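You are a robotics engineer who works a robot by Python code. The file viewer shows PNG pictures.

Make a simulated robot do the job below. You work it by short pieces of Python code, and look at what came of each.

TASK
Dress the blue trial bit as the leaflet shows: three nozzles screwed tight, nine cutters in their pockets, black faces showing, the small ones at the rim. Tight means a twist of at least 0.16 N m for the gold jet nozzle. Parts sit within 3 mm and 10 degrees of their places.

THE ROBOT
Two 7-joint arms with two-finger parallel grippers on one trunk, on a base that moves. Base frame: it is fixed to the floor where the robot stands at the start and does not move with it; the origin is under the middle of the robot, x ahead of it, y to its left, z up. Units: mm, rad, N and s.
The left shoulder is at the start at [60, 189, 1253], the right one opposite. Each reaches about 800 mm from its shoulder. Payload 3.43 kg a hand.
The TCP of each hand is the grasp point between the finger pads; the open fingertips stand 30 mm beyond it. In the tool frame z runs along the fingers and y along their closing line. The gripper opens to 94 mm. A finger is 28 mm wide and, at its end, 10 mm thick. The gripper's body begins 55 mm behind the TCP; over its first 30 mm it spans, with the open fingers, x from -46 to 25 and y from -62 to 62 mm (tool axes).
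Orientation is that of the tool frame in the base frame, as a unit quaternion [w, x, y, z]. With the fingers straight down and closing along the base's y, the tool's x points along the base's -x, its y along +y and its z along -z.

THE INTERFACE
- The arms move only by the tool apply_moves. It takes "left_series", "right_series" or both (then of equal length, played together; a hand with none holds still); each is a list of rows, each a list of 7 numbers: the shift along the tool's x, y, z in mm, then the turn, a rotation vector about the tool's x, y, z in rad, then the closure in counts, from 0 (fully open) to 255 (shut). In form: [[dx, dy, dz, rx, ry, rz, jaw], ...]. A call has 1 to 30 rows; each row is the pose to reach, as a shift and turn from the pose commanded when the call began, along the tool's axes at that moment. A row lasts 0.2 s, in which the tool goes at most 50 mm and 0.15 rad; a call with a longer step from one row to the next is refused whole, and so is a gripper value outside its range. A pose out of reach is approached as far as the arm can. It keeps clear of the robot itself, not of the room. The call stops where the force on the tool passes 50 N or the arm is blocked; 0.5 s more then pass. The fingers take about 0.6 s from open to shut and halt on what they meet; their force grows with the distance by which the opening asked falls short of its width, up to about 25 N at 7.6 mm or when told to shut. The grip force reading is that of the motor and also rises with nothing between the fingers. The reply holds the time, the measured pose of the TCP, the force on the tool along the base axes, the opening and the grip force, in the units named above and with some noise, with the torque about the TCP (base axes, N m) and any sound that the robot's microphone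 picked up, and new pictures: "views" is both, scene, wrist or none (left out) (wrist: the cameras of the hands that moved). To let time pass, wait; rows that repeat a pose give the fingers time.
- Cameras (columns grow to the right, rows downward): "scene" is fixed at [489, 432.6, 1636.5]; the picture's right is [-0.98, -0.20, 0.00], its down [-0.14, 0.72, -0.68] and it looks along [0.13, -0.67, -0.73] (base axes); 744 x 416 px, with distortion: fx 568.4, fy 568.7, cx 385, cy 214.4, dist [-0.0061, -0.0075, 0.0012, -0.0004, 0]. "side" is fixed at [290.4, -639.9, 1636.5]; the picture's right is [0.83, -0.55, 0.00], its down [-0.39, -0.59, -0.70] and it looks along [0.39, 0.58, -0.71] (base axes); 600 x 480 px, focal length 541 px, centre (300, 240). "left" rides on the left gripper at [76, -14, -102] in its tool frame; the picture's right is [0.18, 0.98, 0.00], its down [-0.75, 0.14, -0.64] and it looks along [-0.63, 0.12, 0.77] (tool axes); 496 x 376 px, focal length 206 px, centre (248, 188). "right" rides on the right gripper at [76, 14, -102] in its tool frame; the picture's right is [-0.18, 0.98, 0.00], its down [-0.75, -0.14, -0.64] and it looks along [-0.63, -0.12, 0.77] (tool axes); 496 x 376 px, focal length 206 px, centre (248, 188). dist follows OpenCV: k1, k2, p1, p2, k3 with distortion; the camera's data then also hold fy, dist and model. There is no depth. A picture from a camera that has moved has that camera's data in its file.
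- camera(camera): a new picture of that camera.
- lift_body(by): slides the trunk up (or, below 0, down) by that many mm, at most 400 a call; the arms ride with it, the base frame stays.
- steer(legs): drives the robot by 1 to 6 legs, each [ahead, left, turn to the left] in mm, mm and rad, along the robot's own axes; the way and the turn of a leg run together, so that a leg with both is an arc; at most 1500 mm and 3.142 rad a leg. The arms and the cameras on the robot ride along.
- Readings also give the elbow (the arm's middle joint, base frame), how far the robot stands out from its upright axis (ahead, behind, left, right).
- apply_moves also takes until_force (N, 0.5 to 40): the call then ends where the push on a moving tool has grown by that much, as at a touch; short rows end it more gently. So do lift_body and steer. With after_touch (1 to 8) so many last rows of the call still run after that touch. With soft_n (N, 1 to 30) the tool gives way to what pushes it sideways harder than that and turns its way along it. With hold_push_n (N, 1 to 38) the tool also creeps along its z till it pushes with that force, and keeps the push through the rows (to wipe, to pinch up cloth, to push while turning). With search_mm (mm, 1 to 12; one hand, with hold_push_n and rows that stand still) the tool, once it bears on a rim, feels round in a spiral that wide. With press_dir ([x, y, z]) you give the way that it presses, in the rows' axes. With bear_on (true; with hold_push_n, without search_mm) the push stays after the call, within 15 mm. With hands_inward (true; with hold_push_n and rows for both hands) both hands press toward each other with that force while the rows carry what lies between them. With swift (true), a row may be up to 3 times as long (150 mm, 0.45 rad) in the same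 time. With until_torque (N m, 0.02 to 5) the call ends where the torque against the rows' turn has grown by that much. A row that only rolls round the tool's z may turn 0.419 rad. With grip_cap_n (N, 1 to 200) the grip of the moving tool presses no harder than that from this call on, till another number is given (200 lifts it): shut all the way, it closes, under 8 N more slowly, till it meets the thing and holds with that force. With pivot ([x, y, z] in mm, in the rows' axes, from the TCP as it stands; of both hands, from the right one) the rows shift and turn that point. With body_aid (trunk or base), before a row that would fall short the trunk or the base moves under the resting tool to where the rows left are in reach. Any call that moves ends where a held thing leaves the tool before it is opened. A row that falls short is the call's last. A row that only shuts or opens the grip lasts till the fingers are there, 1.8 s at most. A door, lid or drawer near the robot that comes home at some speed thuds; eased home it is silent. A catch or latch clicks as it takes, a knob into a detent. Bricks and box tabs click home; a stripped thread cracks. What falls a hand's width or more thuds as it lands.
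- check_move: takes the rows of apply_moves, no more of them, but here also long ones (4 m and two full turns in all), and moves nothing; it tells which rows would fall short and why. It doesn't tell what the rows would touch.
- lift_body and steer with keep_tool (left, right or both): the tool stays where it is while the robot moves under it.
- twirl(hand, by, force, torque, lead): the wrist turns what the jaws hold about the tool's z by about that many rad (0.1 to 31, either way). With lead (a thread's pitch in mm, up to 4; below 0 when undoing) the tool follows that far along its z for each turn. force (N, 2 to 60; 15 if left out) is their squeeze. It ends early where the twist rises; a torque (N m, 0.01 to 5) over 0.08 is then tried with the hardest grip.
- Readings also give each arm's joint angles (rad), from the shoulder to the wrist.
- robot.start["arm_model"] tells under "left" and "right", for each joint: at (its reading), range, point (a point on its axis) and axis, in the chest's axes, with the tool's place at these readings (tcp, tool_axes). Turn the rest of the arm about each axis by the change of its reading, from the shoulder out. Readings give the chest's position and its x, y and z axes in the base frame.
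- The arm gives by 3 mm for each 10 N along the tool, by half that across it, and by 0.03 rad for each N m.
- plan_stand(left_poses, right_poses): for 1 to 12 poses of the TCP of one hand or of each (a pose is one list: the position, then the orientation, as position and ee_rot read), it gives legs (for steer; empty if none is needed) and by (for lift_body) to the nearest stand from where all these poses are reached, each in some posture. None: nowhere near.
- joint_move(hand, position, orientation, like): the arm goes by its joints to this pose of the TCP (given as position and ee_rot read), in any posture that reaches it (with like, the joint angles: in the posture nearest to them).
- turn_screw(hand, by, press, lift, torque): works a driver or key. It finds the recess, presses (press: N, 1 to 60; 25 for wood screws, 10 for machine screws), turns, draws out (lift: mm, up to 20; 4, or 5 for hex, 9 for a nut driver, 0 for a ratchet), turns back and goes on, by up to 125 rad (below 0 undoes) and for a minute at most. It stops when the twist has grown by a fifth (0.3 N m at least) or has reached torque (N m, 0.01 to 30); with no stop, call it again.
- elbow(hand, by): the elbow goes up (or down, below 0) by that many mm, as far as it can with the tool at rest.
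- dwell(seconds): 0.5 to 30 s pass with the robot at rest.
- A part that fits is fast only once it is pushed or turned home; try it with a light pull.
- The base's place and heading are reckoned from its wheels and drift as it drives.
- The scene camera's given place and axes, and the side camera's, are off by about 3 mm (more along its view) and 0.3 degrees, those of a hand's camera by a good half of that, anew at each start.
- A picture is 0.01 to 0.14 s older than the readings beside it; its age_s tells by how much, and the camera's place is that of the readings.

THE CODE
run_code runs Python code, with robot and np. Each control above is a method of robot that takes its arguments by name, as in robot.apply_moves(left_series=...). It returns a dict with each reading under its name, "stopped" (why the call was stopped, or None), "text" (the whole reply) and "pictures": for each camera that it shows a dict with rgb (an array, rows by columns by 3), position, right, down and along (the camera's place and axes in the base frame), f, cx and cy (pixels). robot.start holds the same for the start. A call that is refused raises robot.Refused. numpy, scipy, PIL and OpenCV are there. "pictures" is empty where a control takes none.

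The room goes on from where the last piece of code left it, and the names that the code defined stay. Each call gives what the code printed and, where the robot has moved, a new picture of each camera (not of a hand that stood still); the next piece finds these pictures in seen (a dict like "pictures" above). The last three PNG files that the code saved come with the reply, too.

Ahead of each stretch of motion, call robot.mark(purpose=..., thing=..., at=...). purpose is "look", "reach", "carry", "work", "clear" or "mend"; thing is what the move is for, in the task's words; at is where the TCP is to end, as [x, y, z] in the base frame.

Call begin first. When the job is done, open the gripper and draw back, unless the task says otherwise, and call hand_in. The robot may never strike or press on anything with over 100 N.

Request:
begin()

```text
The code runs in /workdir/runs/start0.
time_s: 0.0
left_position: [350.9, -10.4, 1194.4]
left_ee_rot: [-0.001, 0.0, 1.0, 0.0]
left_wrist_force: [0.4, 0.1, 0.5]
left_wrist_torque: [-0.01, -0.01, 0.0]
left_width: 93.9
left_gripper_force: 0.2
left_joint angles: [-0.599, 0.201, 0.155, 1.906, 0.0, 0.88, 0.599]
left_elbow: [157.5, 121.4, 1541.8]
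right_position: [301.4, -283.2, 1231.8]
right_ee_rot: [0.0, -0.001, 1.0, 0.001]
right_wrist_force: [0.2, 0.3, -0.4]
right_wrist_torque: [0.0, 0.01, -0.02]
right_width: 94.0
right_gripper_force: 0.1
right_joint angles: [0.37, -0.133, 0.166, 2.162, 0.0, 0.946, -0.368]
right_elbow: [78.2, -196.5, 1569.7]
trunk travel left (down, up): [-825.0, 165.0]
robot x, y, heading: [-2.6, 2.1, -0.001]
stands out: [404.0, 230.0, 279.0, 345.0]
chest position: [0.8, -0.5, 1252.3]
chest axes: [[1.0, 0.0, -0.0007], [0.0, 1.0, 0.0007], [0.0007, -0.0007, 1.0]]
at 0 s; pictures: scene, right, left, side
```

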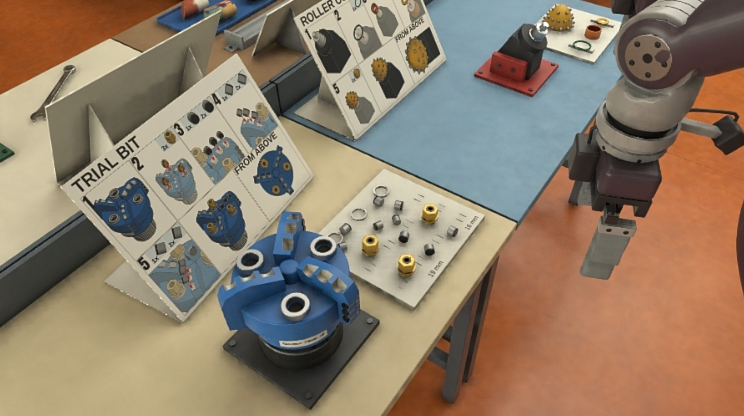

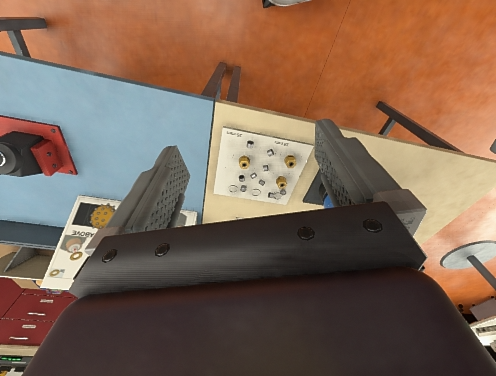

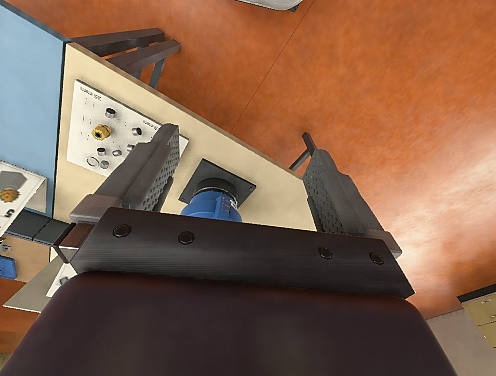

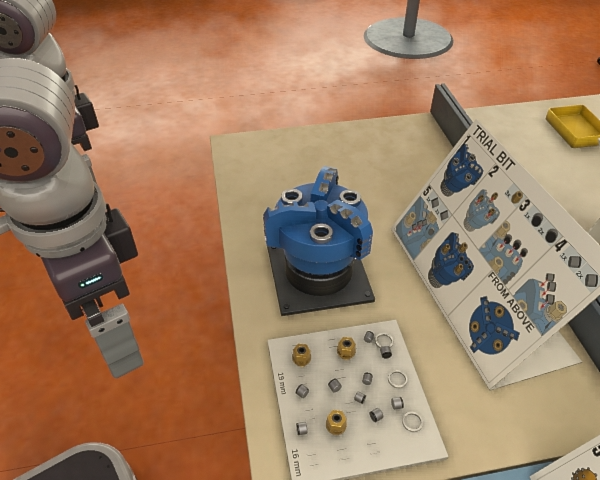

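```python
import cv2, json
from PIL import Image
print(robot.start.keys())
P=robot.start['pictures']
for k,v in P.items():
    print(k,{a:(b if a!='rgb' else b.shape) for a,b in v.items()})
def crop(img,box,s,name):
    x0,y0,x1,y1=box
    im=cv2.resize(np.ascontiguousarray(img[y0:y1,x0:x1]),None,fx=s,fy=s,interpolation=cv2.INTER_CUBIC)
    Image.fromarray(im).save(name)
crop(P['scene']['rgb'],(50,40,330,330),4,'a.png')
crop(P['scene']['rgb'],(200,160,500,416),4,'b.png')
crop(P['side']['rgb'],(380,110,600,400),4,'c.png')
print(robot.start['arm_model'])
print(robot.start['text'])
```

```text
dict_keys(['stopped', 'text', 'time_s', 'left_position', 'left_ee_rot', 'left_wrist_force', 'left_wrist_torque', 'left_width', 'left_gripper_force', 'left_joint angles', 'left_elbow', 'right_position', 'right_ee_rot', 'right_wrist_force', 'right_wrist_torque', 'right_width', 'right_gripper_force', 'right_joint angles', 'right_elbow', 'trunk travel left (down, up)', 'robot x, y, heading', 'stands out', 'chest position', 'chest axes', 'pictures', 'arm_model'])
scene {'position': array([ 489. ,  432.6, 1636.5]), 'right': array([-0.9805, -0.1963,  0.    ]), 'down': array([-0.1434,  0.7162, -0.683 ]), 'along': array([ 0.1341, -0.6697, -0.7304]), 'f': 568.4, 'cx': 385.0, 'cy': 214.4, 'fy': 568.7, 'dist': array([-0.0061, -0.0075,  0.0012, -0.0004,  0.    ]), 'model': 'radial', 'age_s': 0.052, 'rgb': (416, 744, 3)}
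right {'position': array([ 225.7, -268.4, 1334.1]), 'right': array([ 1.844e-01,  9.829e-01, -4.000e-04]), 'down': array([ 0.7531, -0.1411,  0.6426]), 'along': array([ 0.6316, -0.1187, -0.7662]), 'f': 205.5, 'cx': 248.0, 'cy': 188.0, 'age_s': 0.016, 'rgb': (376, 496, 3)}
left {'position': array([ 273.8,  -23.1, 1295.9]), 'right': array([-1.850e-01,  9.827e-01, -1.000e-04]), 'down': array([0.7534, 0.1419, 0.642 ]), 'along': array([ 0.631 ,  0.1188, -0.7667]), 'f': 205.5, 'cx': 248.0, 'cy': 188.0, 'age_s': 0.04, 'rgb': (376, 496, 3)}
side {'position': array([ 290.4, -639.9, 1636.5]), 'right': array([ 0.8341, -0.5516,  0.    ]), 'down': array([-0.3933, -0.5949, -0.701 ]), 'along': array([ 0.3866,  0.5847, -0.7131]), 'f': 540.6, 'cx': 300.0, 'cy': 240.0, 'age_s': 0.089, 'rgb': (480, 600, 3)}
{'left': {'at': [-0.599, 0.20141, 0.15464, 1.90538, 0.0, 0.88034, 0.59882], 'range': [[-2.25147, 2.25147], [-0.31416, 2.70526], [-0.45379, 1.65806], [0.03491, 2.56563], [-2.86234, 2.86234], [-2.00713, 0.95993], [-3.00197, 3.00197]], 'point': [[59.2, 189.6, -99.7], [59.1, 189.7, 0.3], [85.2, 171.9, 155.9], [157.7, 122.5, 292.7], [231.0, 72.4, 264.4], [348.2, -7.7, 147.4], [348.3, -7.7, 77.4]], 'axis': [[-0.0007, 0.0007, 1.0], [0.5638, 0.8259, -0.0002], [0.5638, 0.8259, -0.0002], [0.5638, 0.8259, -0.0002], [-0.6372, 0.4351, 0.6362], [0.5638, 0.8259, -0.0002], [-0.0007, 0.0006, 1.0]], 'slides': [False, False, False, False, False, False, False], 'tcp': [348.4, -7.8, -57.6], 'tool_axes': [[-1.0, 0.0001, -0.0007], [0.0001, 1.0, -0.0006], [0.0007, -0.0006, -1.0]]}, 'right': {'at': [0.36914, -0.13282, 0.16511, 2.16264, -0.00017, 0.94667, -0.36914], 'range': [[-2.25147, 2.25147], [-0.31416, 2.70526], [-0.45379, 1.65806], [0.03491, 2.56563], [-2.86234, 2.86234], [-2.00713, 0.95993], [-3.00197, 3.00197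]], 'point': [[59.2, -188.0, -99.4], [59.1, -188.0, 0.6], [39.4, -180.3, 157.9], [76.4, -194.5, 315.5], [160.8, -227.2, 293.2], [300.1, -281.1, 185.8], [300.1, -281.2, 115.8]], 'axis': [[0.0007, -0.0007, -1.0], [0.3609, 0.9326, -0.0004], [0.3609, 0.9326, -0.0004], [0.3609, 0.9326, -0.0004], [0.7572, -0.2932, -0.5837], [0.3608, 0.9326, -0.0005], [0.0007, -0.0008, -1.0]], 'slides': [False, False, False, False, False, False, False], 'tcp': [300.2, -281.3, -19.2], 'tool_axes': [[-1.0, 0.0, -0.0007], [0.0, 1.0, -0.0008], [0.0007, -0.0008, -1.0]]}}
time_s: 0.0
left_position: [350.9, -10.4, 1194.4]
left_ee_rot: [-0.001, 0.0, 1.0, 0.0]
left_wrist_force: [0.4, 0.1, 0.5]
left_wrist_torque: [-0.01, -0.01, 0.0]
left_width: 93.9
left_gripper_force: 0.2
left_joint angles: [-0.599, 0.201, 0.155, 1.906, 0.0, 0.88, 0.599]
left_elbow: [157.5, 121.4, 1541.8]
right_position: [301.4, -283.2, 1231.8]
right_ee_rot: [0.0, -0.001, 1.0, 0.001]
right_wrist_force: [0.2, 0.3, -0.4]
right_wrist_torque: [0.0, 0.01, -0.02]
right_width: 94.0
right_gripper_force: 0.1
right_joint angles: [0.37, -0.133, 0.166, 2.162, 0.0, 0.946, -0.368]
right_elbow: [78.2, -196.5, 1569.7]
trunk travel left (down, up): [-825.0, 165.0]
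robot x, y, heading: [-2.6, 2.1, -0.001]
stands out: [404.0, 230.0, 279.0, 345.0]
chest position: [0.8, -0.5, 1252.3]
chest axes: [[1.0, 0.0, -0.0007], [0.0, 1.0, 0.0007], [0.0007, -0.0007, 1.0]]
at 0 s; pictures: a.png, b.png, c.png
```

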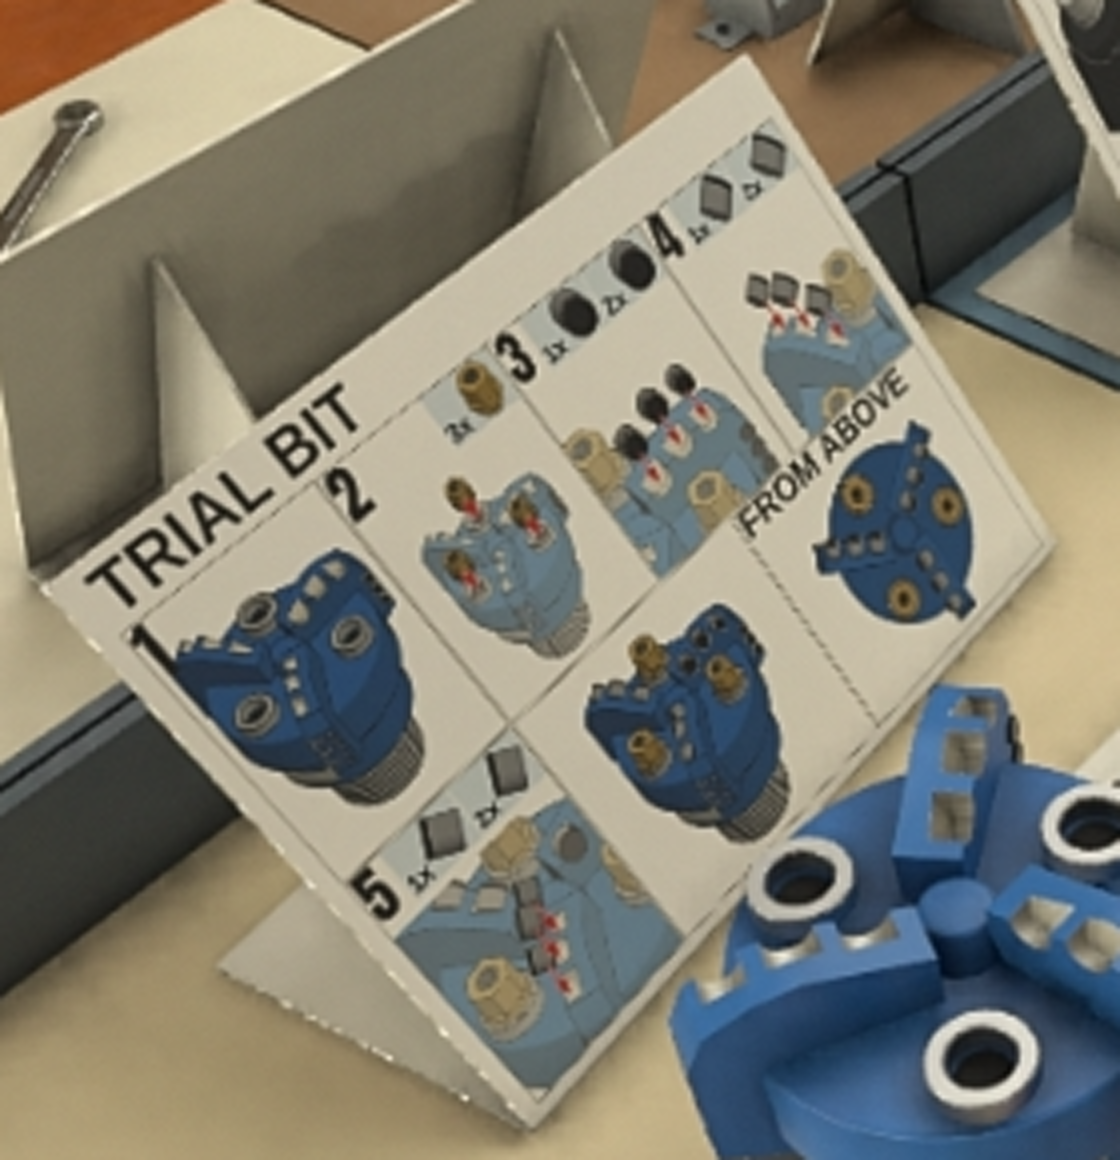

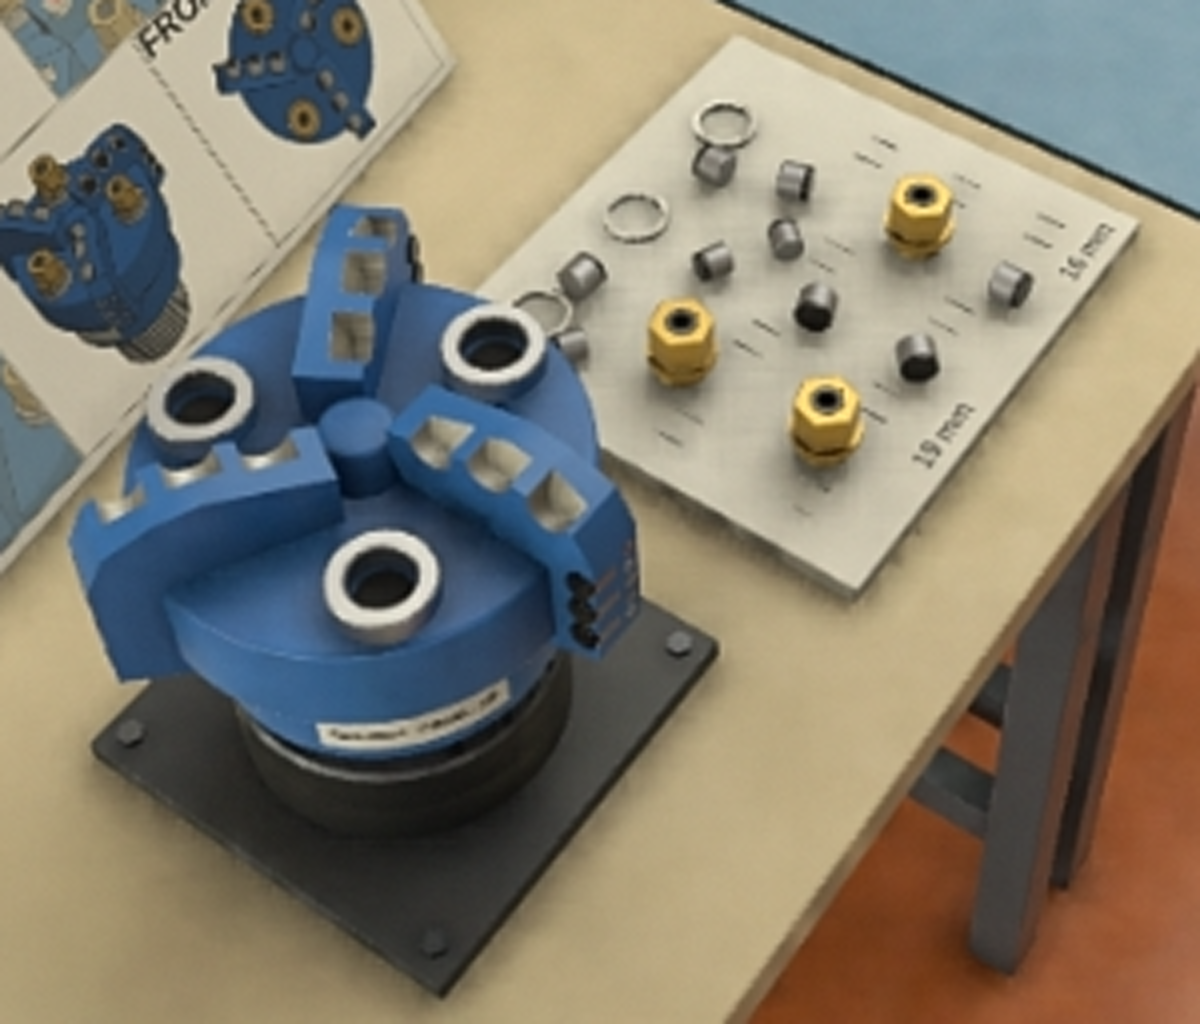

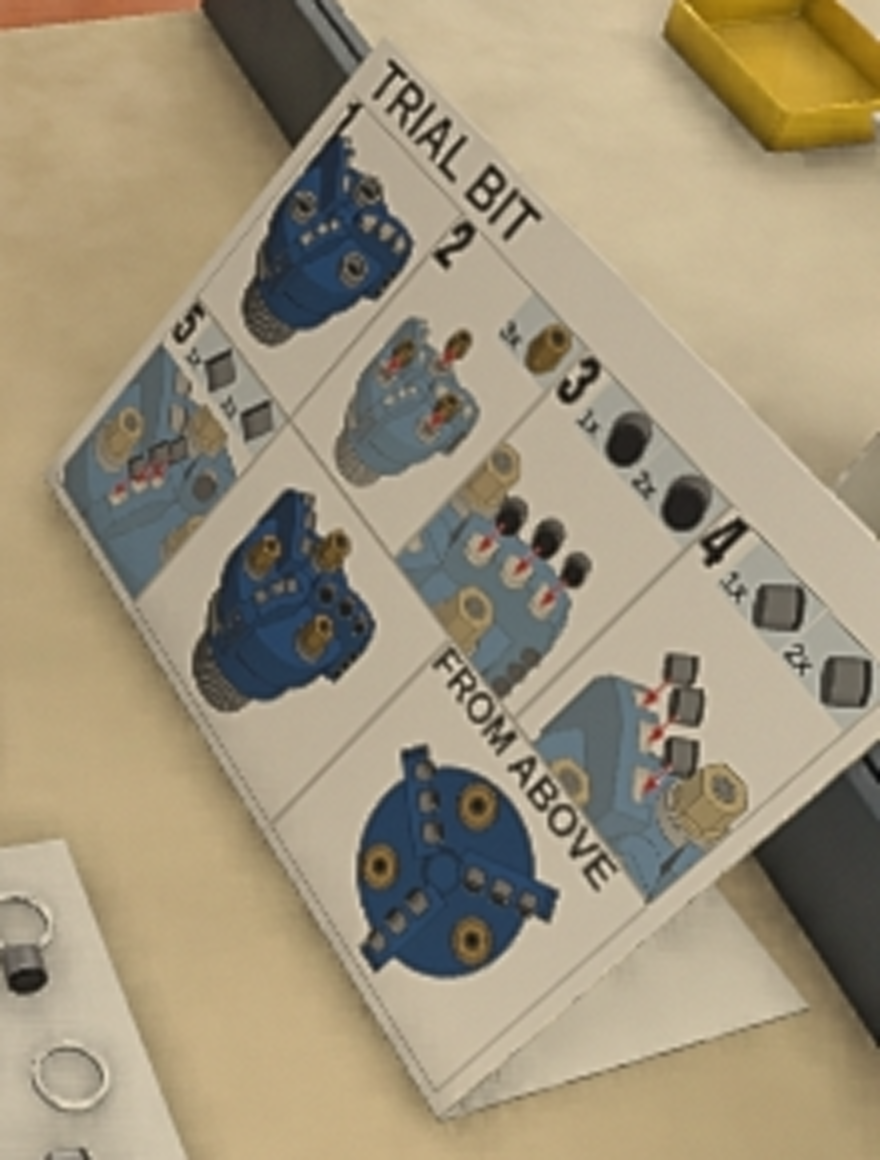

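```python
def avg(cam,n=12):
    acc=None
    for i in range(n):
        r=robot.camera(camera=cam); p=r['pictures'][cam]
        acc=p['rgb'].astype(float) if acc is None else acc+p['rgb']
    q=dict(p); q['rgb']=np.clip(acc/n+.5,0,255).astype(np.uint8); q['f32']=(acc/n).astype(np.float32)
    return q
S0={c:avg(c) for c in ['scene','side','left','right']}
def crop(img,box,s,name,grid=10):
    x0,y0,x1,y1=box
    im=cv2.resize(np.ascontiguousarray(img[y0:y1,x0:x1]),None,fx=s,fy=s,interpolation=cv2.INTER_CUBIC)
    im=np.clip(im,0,255).astype(np.uint8).copy()
    if grid:
        for x in range((x0+grid-1)//grid*grid,x1,grid):
            X=int((x-x0+.5)*s); cv2.line(im,(X,0),(X,8),(255,0,0),1); cv2.putText(im,str(x),(X-12,20),0,.38,(255,0,0),1)
        for y in range((y0+grid-1)//grid*grid,y1,grid):
            Y=int((y-y0+.5)*s); cv2.line(im,(0,Y),(8,Y),(255,0,0),1); cv2.putText(im,str(y),(10,Y+4),0,.38,(255,0,0),1)
    if name: Image.fromarray(im).save(name)
    return im
crop(S0['scene']['f32'],(210,200,370,360),7,'a.png')
crop(S0['side']['f32'],(250,155,390,325),7,'b.png')
crop(S0['side']['f32'],(260,310,460,480),6,'c.png')
```

```text
at 0 s; pictures: a.png, b.png, c.png
```

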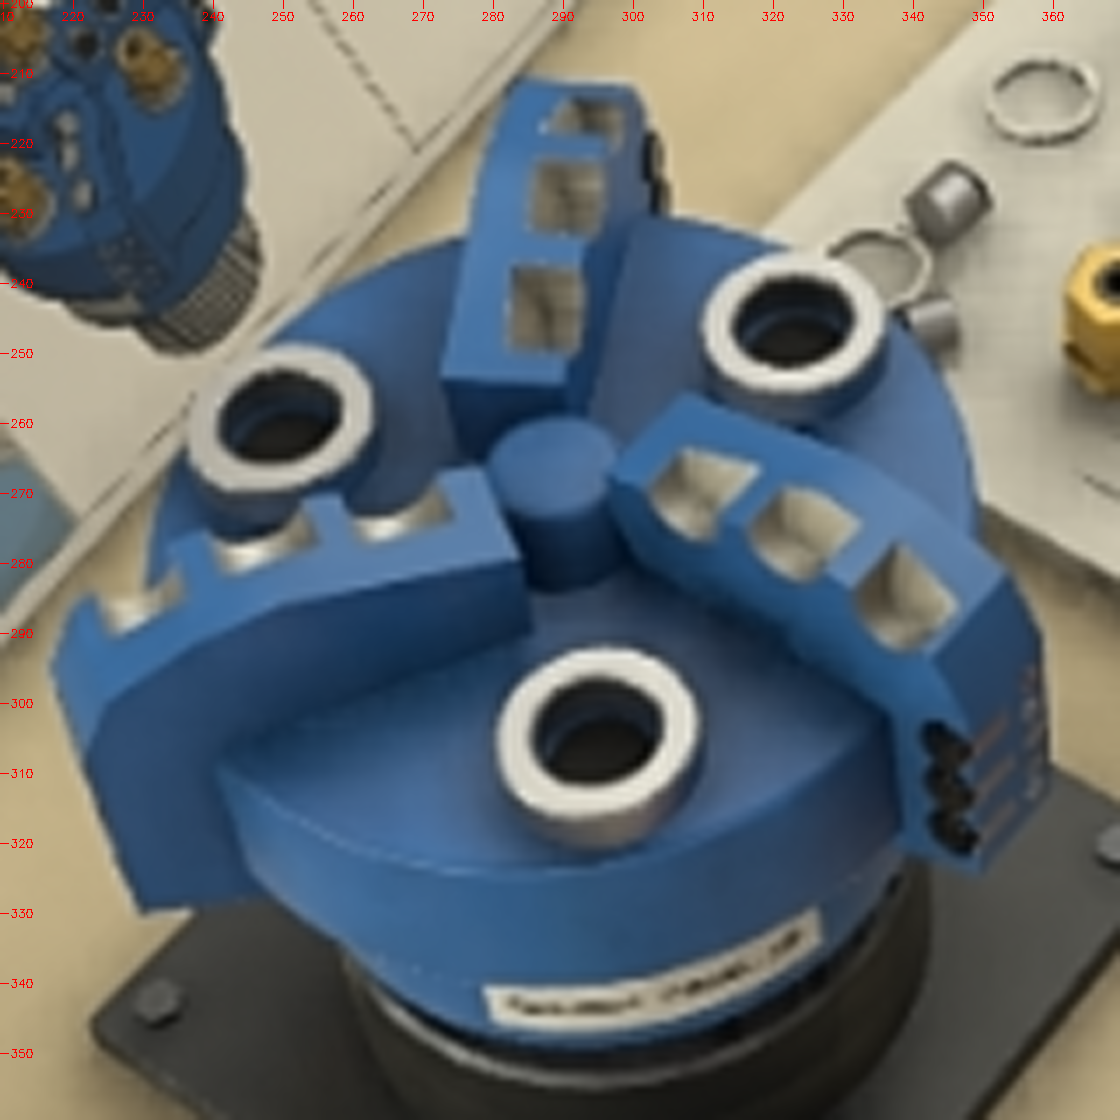

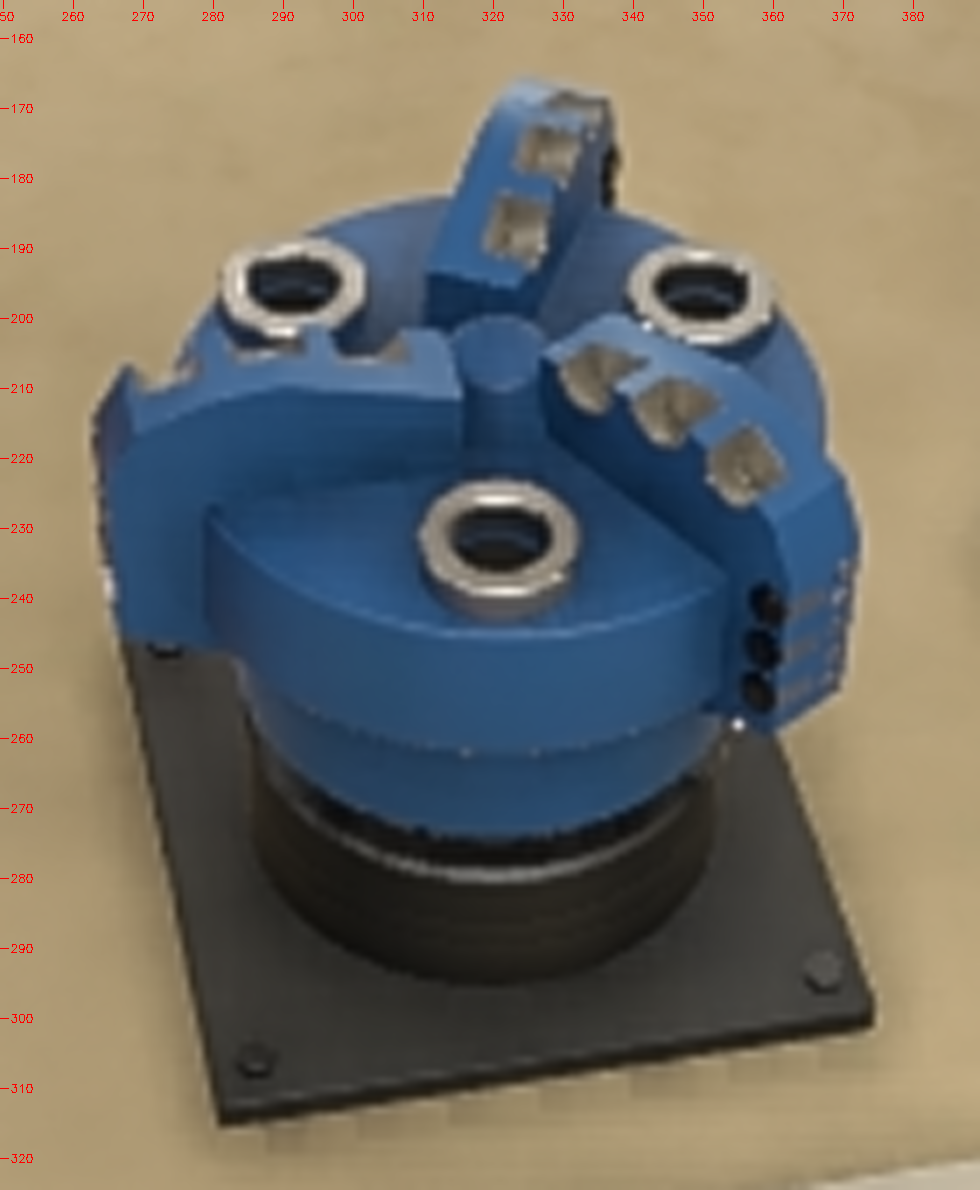

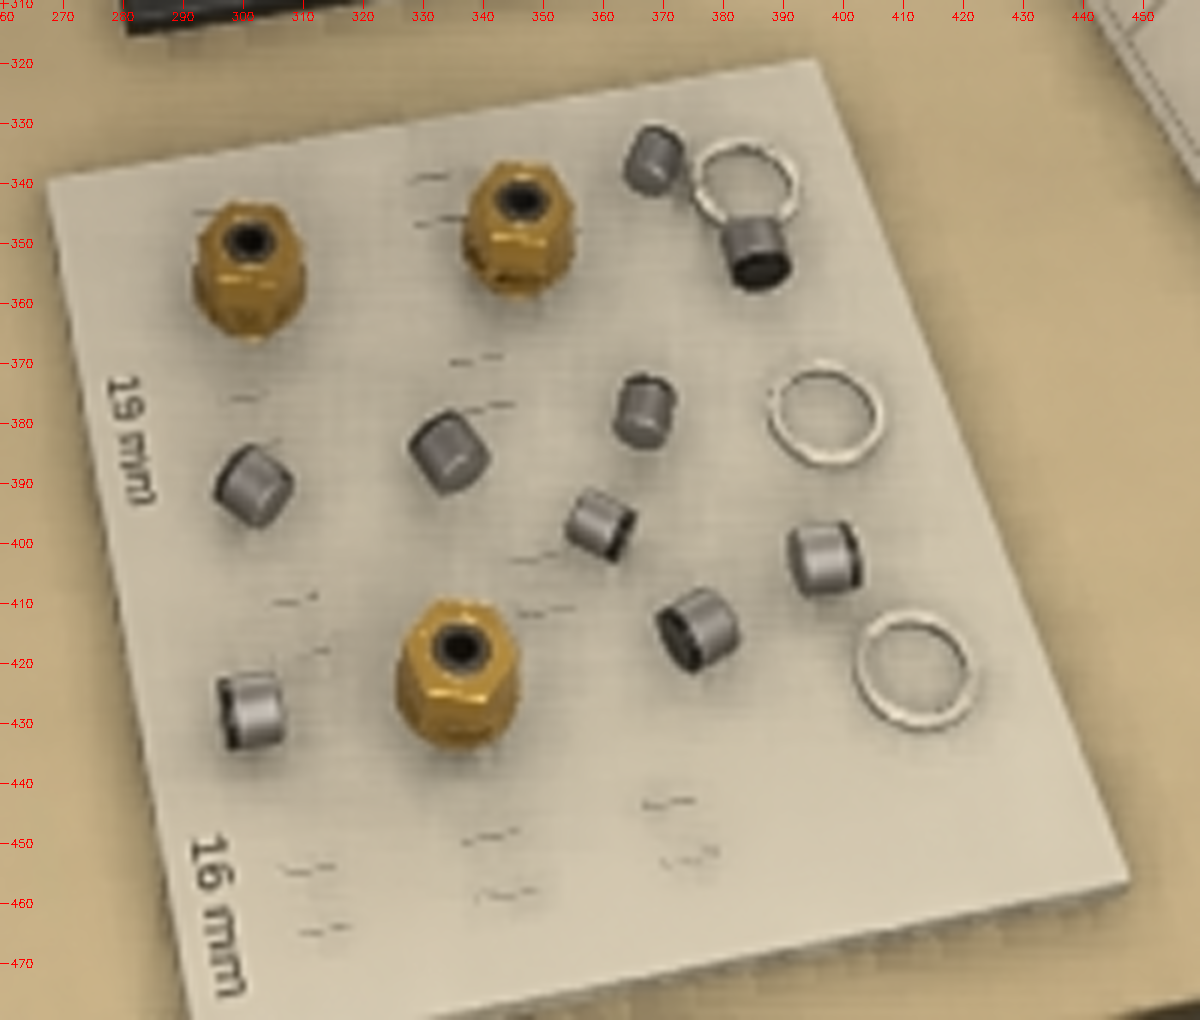

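```python
from scipy.spatial.transform import Rotation as Rot
from scipy.optimize import least_squares
def camR(c): return np.array([c['right'],c['down'],c['along']],float)
def proj(c,X):
    X=np.atleast_2d(np.array(X,float)); q=(X-c['position'])@camR(c).T
    x=q[:,0]/q[:,2]; y=q[:,1]/q[:,2]
    if 'dist' in c:
        k1,k2,p1,p2,k3=c['dist']; r2=x*x+y*y; rad=1+k1*r2+k2*r2**2+k3*r2**3
        x,y=x*rad+2*p1*x*y+p2*(r2+2*x*x), y*rad+p1*(r2+2*y*y)+2*p2*x*y
    return np.stack([c['f']*x+c['cx'],c.get('fy',c['f'])*y+c['cy']],1)
def ray(c,uv):
    K=np.array([[c['f'],0,c['cx']],[0,c.get('fy',c['f']),c['cy']],[0,0,1.]])
    p=cv2.undistortPoints(np.array([[uv]],float),K,np.array(c.get('dist',np.zeros(5)),float))[0,0]
    d=camR(c).T@np.array([p[0],p[1],1]); return d/np.linalg.norm(d)
def tri(obs):
    A=np.zeros((3,3));b=np.zeros(3)
    for c,uv in obs:
        d=ray(c,uv);M=np.eye(3)-np.outer(d,d);A+=M;b+=M@c['position']
    X=np.linalg.solve(A,b)
    return X,[np.round(proj(c,X)[0]-uv,1) for c,uv in obs]
def onz(c,uv,z):
    d=ray(c,uv);return c['position']+d*(z-c['position'][2])/d[2]
np.set_printoptions(precision=2,suppress=True,linewidth=160)
sc,sd=S0['scene'],S0['side']
pts={'post':((289,266),(321,204.5)),'bossN(-y)':((323,245.5),(321,231.5)),'boss(+x)':((250,259.5),(349.7,196.7)),'boss(+y)':((295,304.3),(291.3,195.3)),
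'nozA':((430,208),(336.3,417.5)),'nozB':((370.3,239.5),(346.5,343)),'nozC':((406.7,260),(301.2,349.7)),
'tray1':((413.5,307),(267.5,339.5)),'tray2':((384.5,169),(447.5,456))}
for k,(a,b) in pts.items(): print(k,*tri([(sc,a),(sd,b)]))
crop(S0['scene']['f32'],(320,160,490,315),7,'a.png')
crop(S0['left']['f32'],(55,70,175,180),8,'b.png')
crop(S0['right']['f32'],(205,115,325,215),8,'c.png')
```

```text
post [729.1  -44.18 976.44] [array([-0.7, -0.5]), array([-0.6,  0.4])]
bossN(-y) [692.58 -96.64 970.2 ] [array([-0.7, -0.4]), array([-0.6,  0.4])]
boss(+x) [792.11 -49.38 969.31] [array([-0.4, -0.2]), array([-0.3,  0.2])]
boss(+y) [702.18  14.16 969.63] [array([-0.6, -0.4]), array([-0.5,  0.3])]
nozA [ 555.52 -339.45  832.58] [array([-0.9, -0.4]), array([-1.1,  0.6])]
nozB [ 652.6  -237.35  832.53] [array([-0.8, -0.5]), array([-0.9,  0.5])]
nozC [ 578.63 -204.04  831.08] [array([-1.2, -0.6]), array([-1.2,  0.6])]
tray1 [ 552.52 -131.37  794.32] [array([-1. , -0.5]), array([-1. ,  0.5])]
tray2 [ 674.1  -473.25  795.67] [array([-1.2, -0.7]), array([-1.6,  1. ])]
at 0 s; pictures: a.png, b.png, c.png
```

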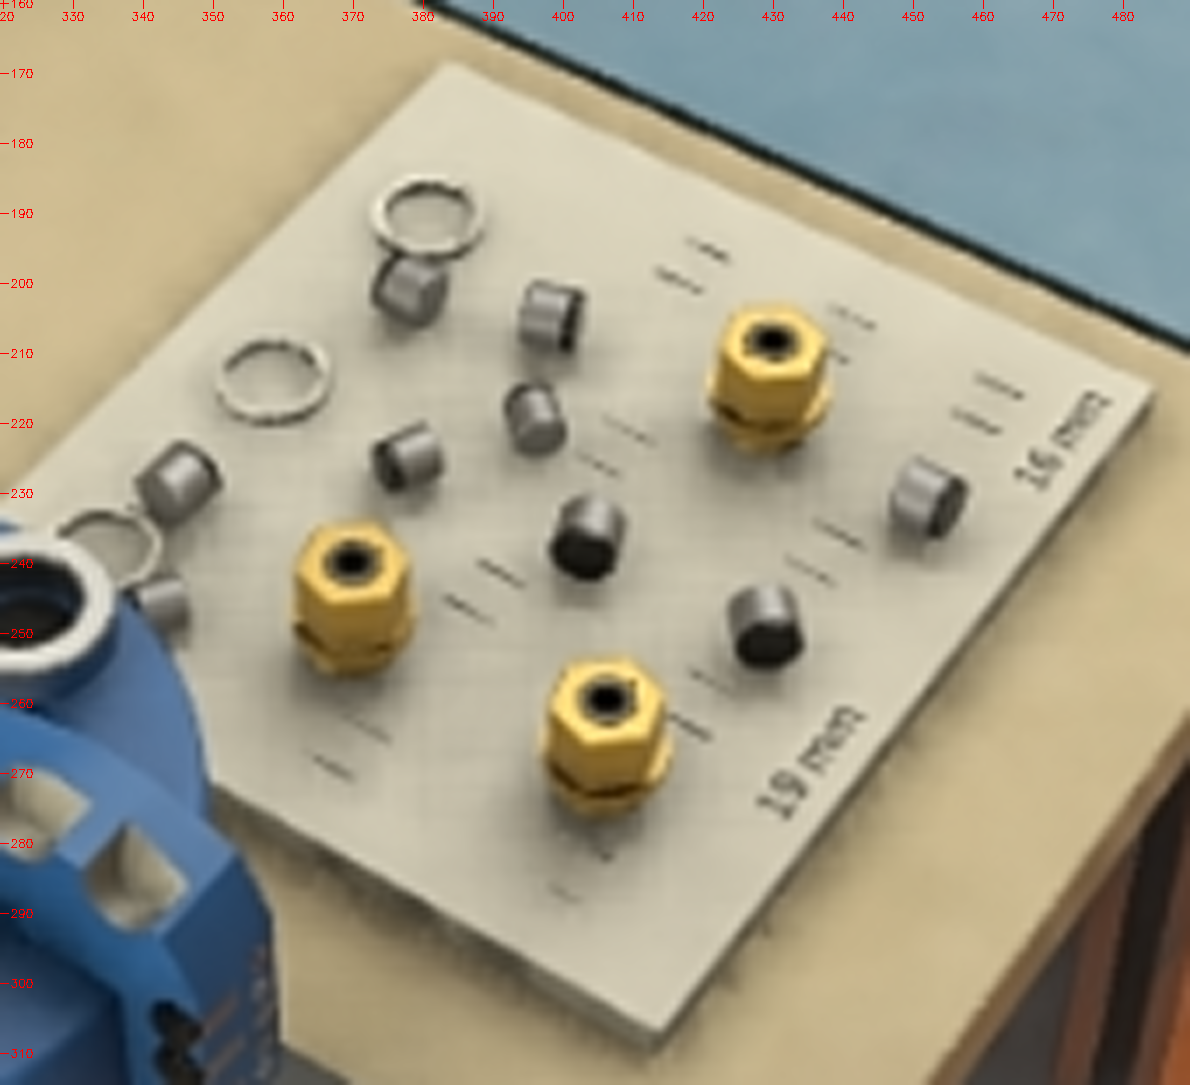

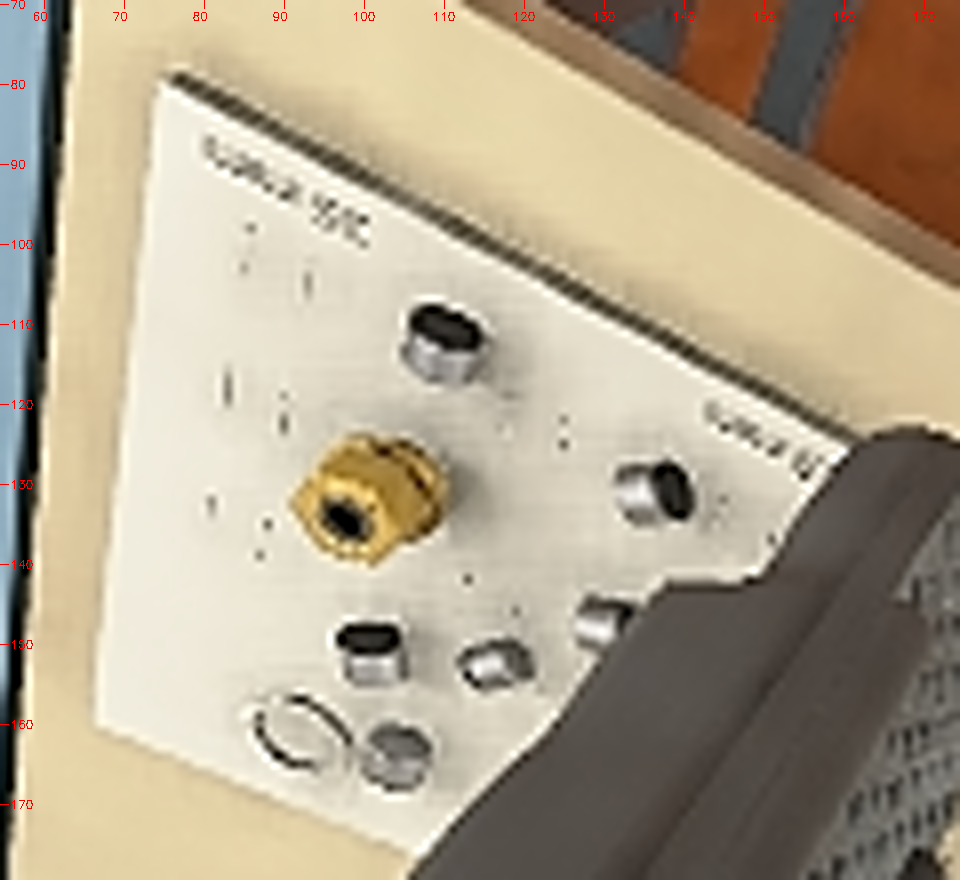

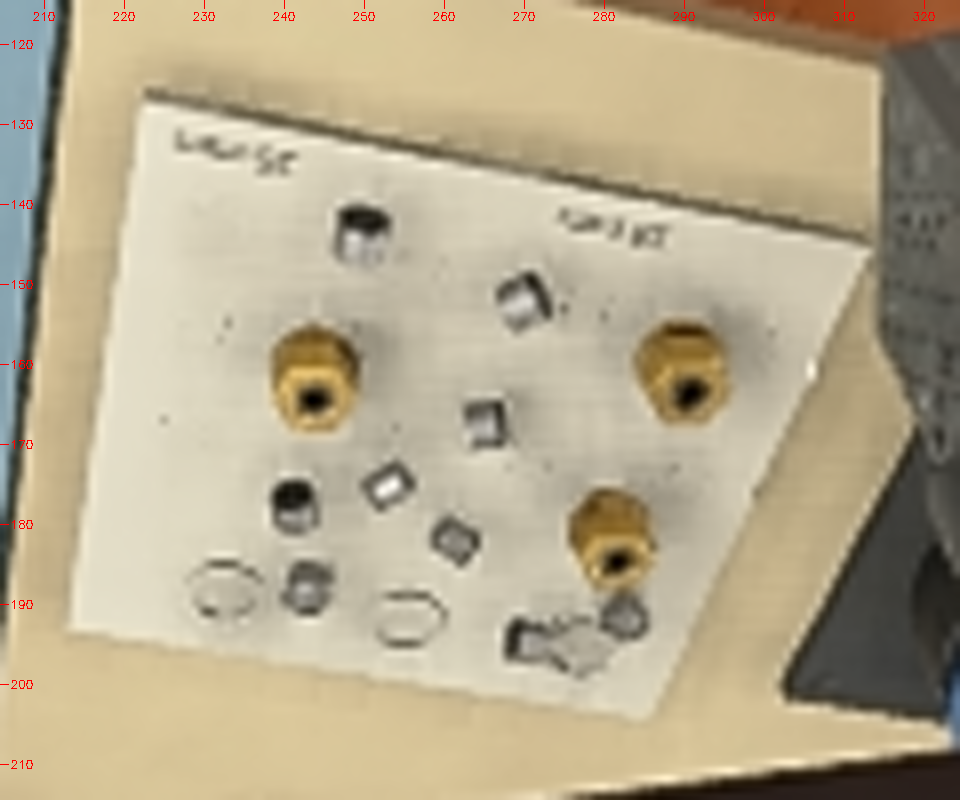

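```python
def rect(img,quad,W,H):
    M=cv2.getPerspectiveTransform(np.float32(quad),np.float32([[0,0],[W,0],[W,H],[0,H]]))
    return np.clip(cv2.warpPerspective(img,M,(W,H),flags=cv2.INTER_LANCZOS4),0,255).astype(np.uint8)
a=rect(sc['f32'],[(59,184),(236.5,54),(313,176),(182,321)],1400,900)
Image.fromarray(a).save('a.png')
a=rect(sd['f32'],[(475,120),(625,267),(490,388),(392,230)],1400,900)
Image.fromarray(a).save('b.png')
for c,uv in [(sd,(210,136)),(sd,(250,479)),(sc,(520,222)),(sc,(385,415))]: print(onz(c,uv,786))
for n,(a,b) in {'lfTL':((59,184),(475,120)),'lfBL':((182,321),(392,230)),'lfBR':((313,176),(490,388)),'plateN':((380,321),(281,313)),'bolt':((368.5,320.5),(286,306))}.items(): print(n,*tri([(sc,a),(sd,b)]))
```

```text
[766.07 523.5  786.  ]
[ 403.11 -330.04  786.  ]
[ 373.03 -380.34  786.  ]
[562.11  67.27 786.  ]
lfTL [1081.89  -69.57 1048.22] [array([2.2, 1.9]), array([ 1.4, -1.6])]
lfBL [942.76 -29.2  784.57] [array([0.1, 0.1]), array([ 0.1, -0.1])]
lfBR [ 822.93 -426.57  789.91] [array([-0.9, -0.6]), array([-1.1,  0.8])]
plateN [605.38 -92.85 792.91] [array([-1.3, -0.7]), array([-1.2,  0.6])]
bolt [622.68 -86.74 797.15] [array([-0.4, -0.2]), array([-0.4,  0.2])]
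at 0 s; pictures: a.png, b.png
```

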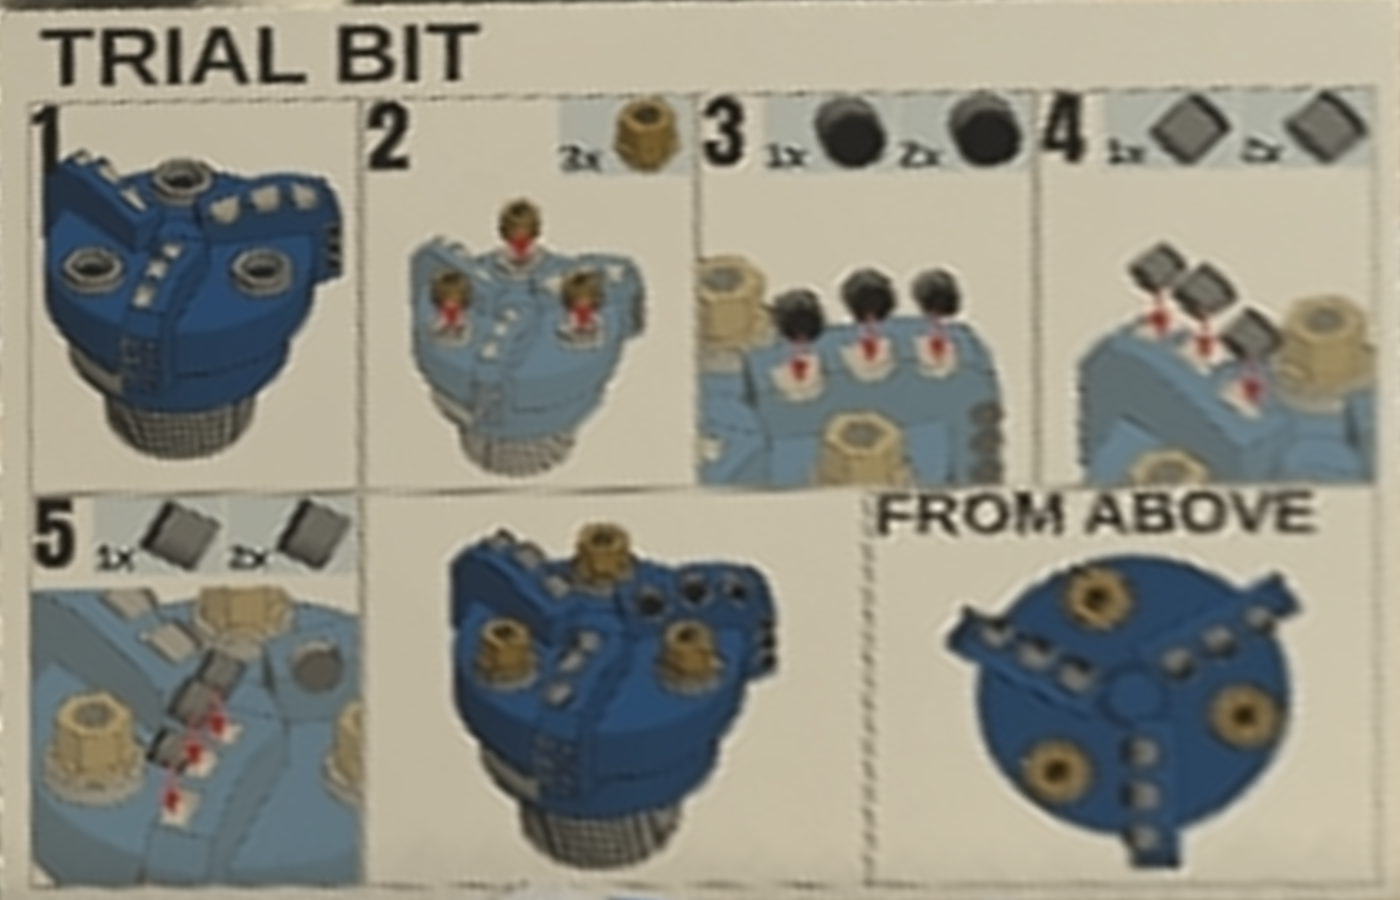

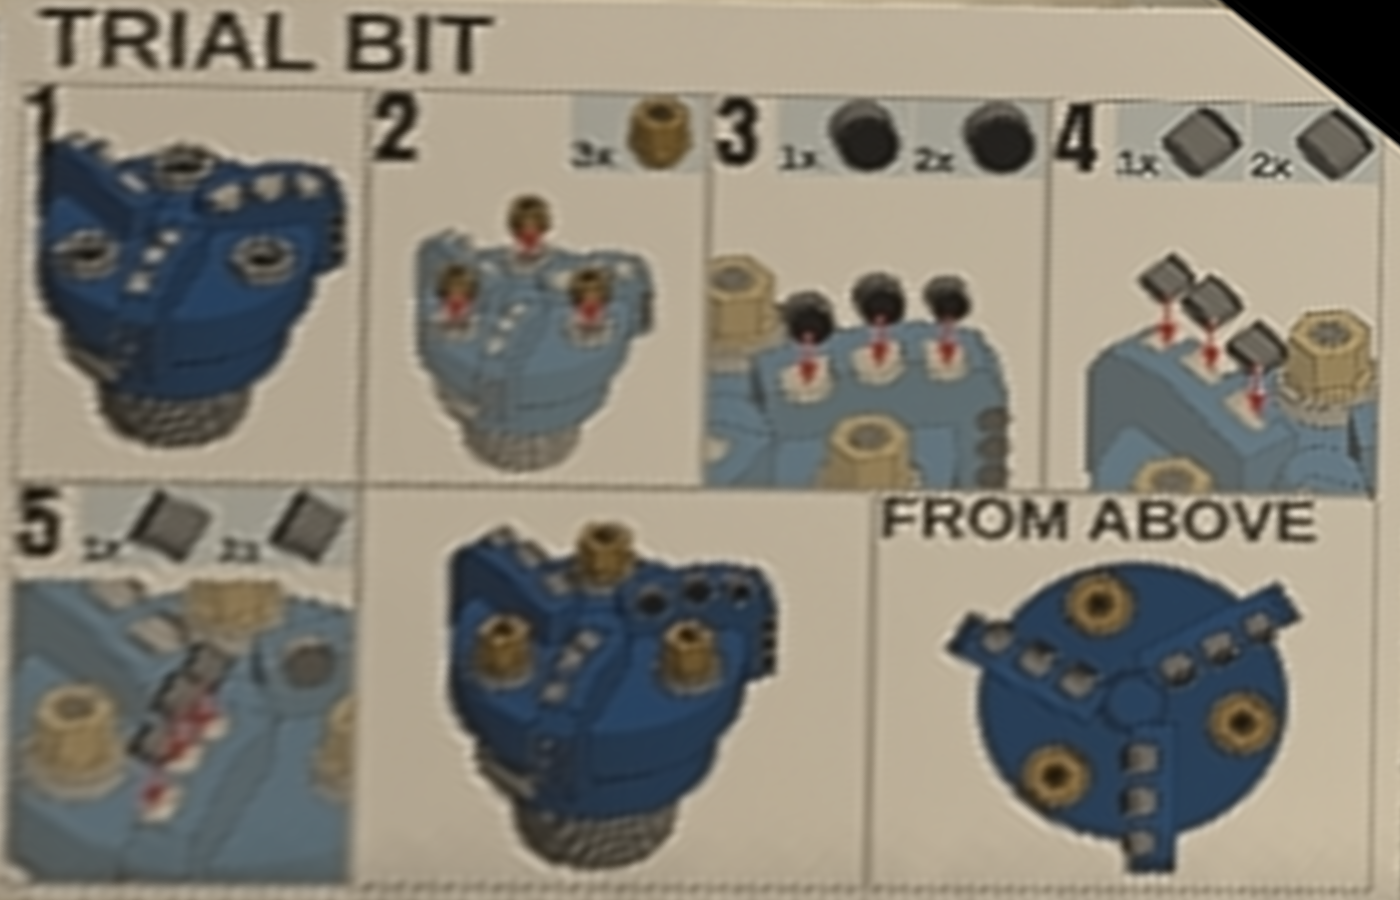

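```python
crop(sc['f32'],(292,248,364,328),14,'a.png',5)
crop(sc['f32'],(265,205,315,262),18,'b.png',5)
crop(sd['f32'],(305,160,378,265),11,'c.png',5)
```

```text
at 0 s; pictures: a.png, b.png, c.png
```

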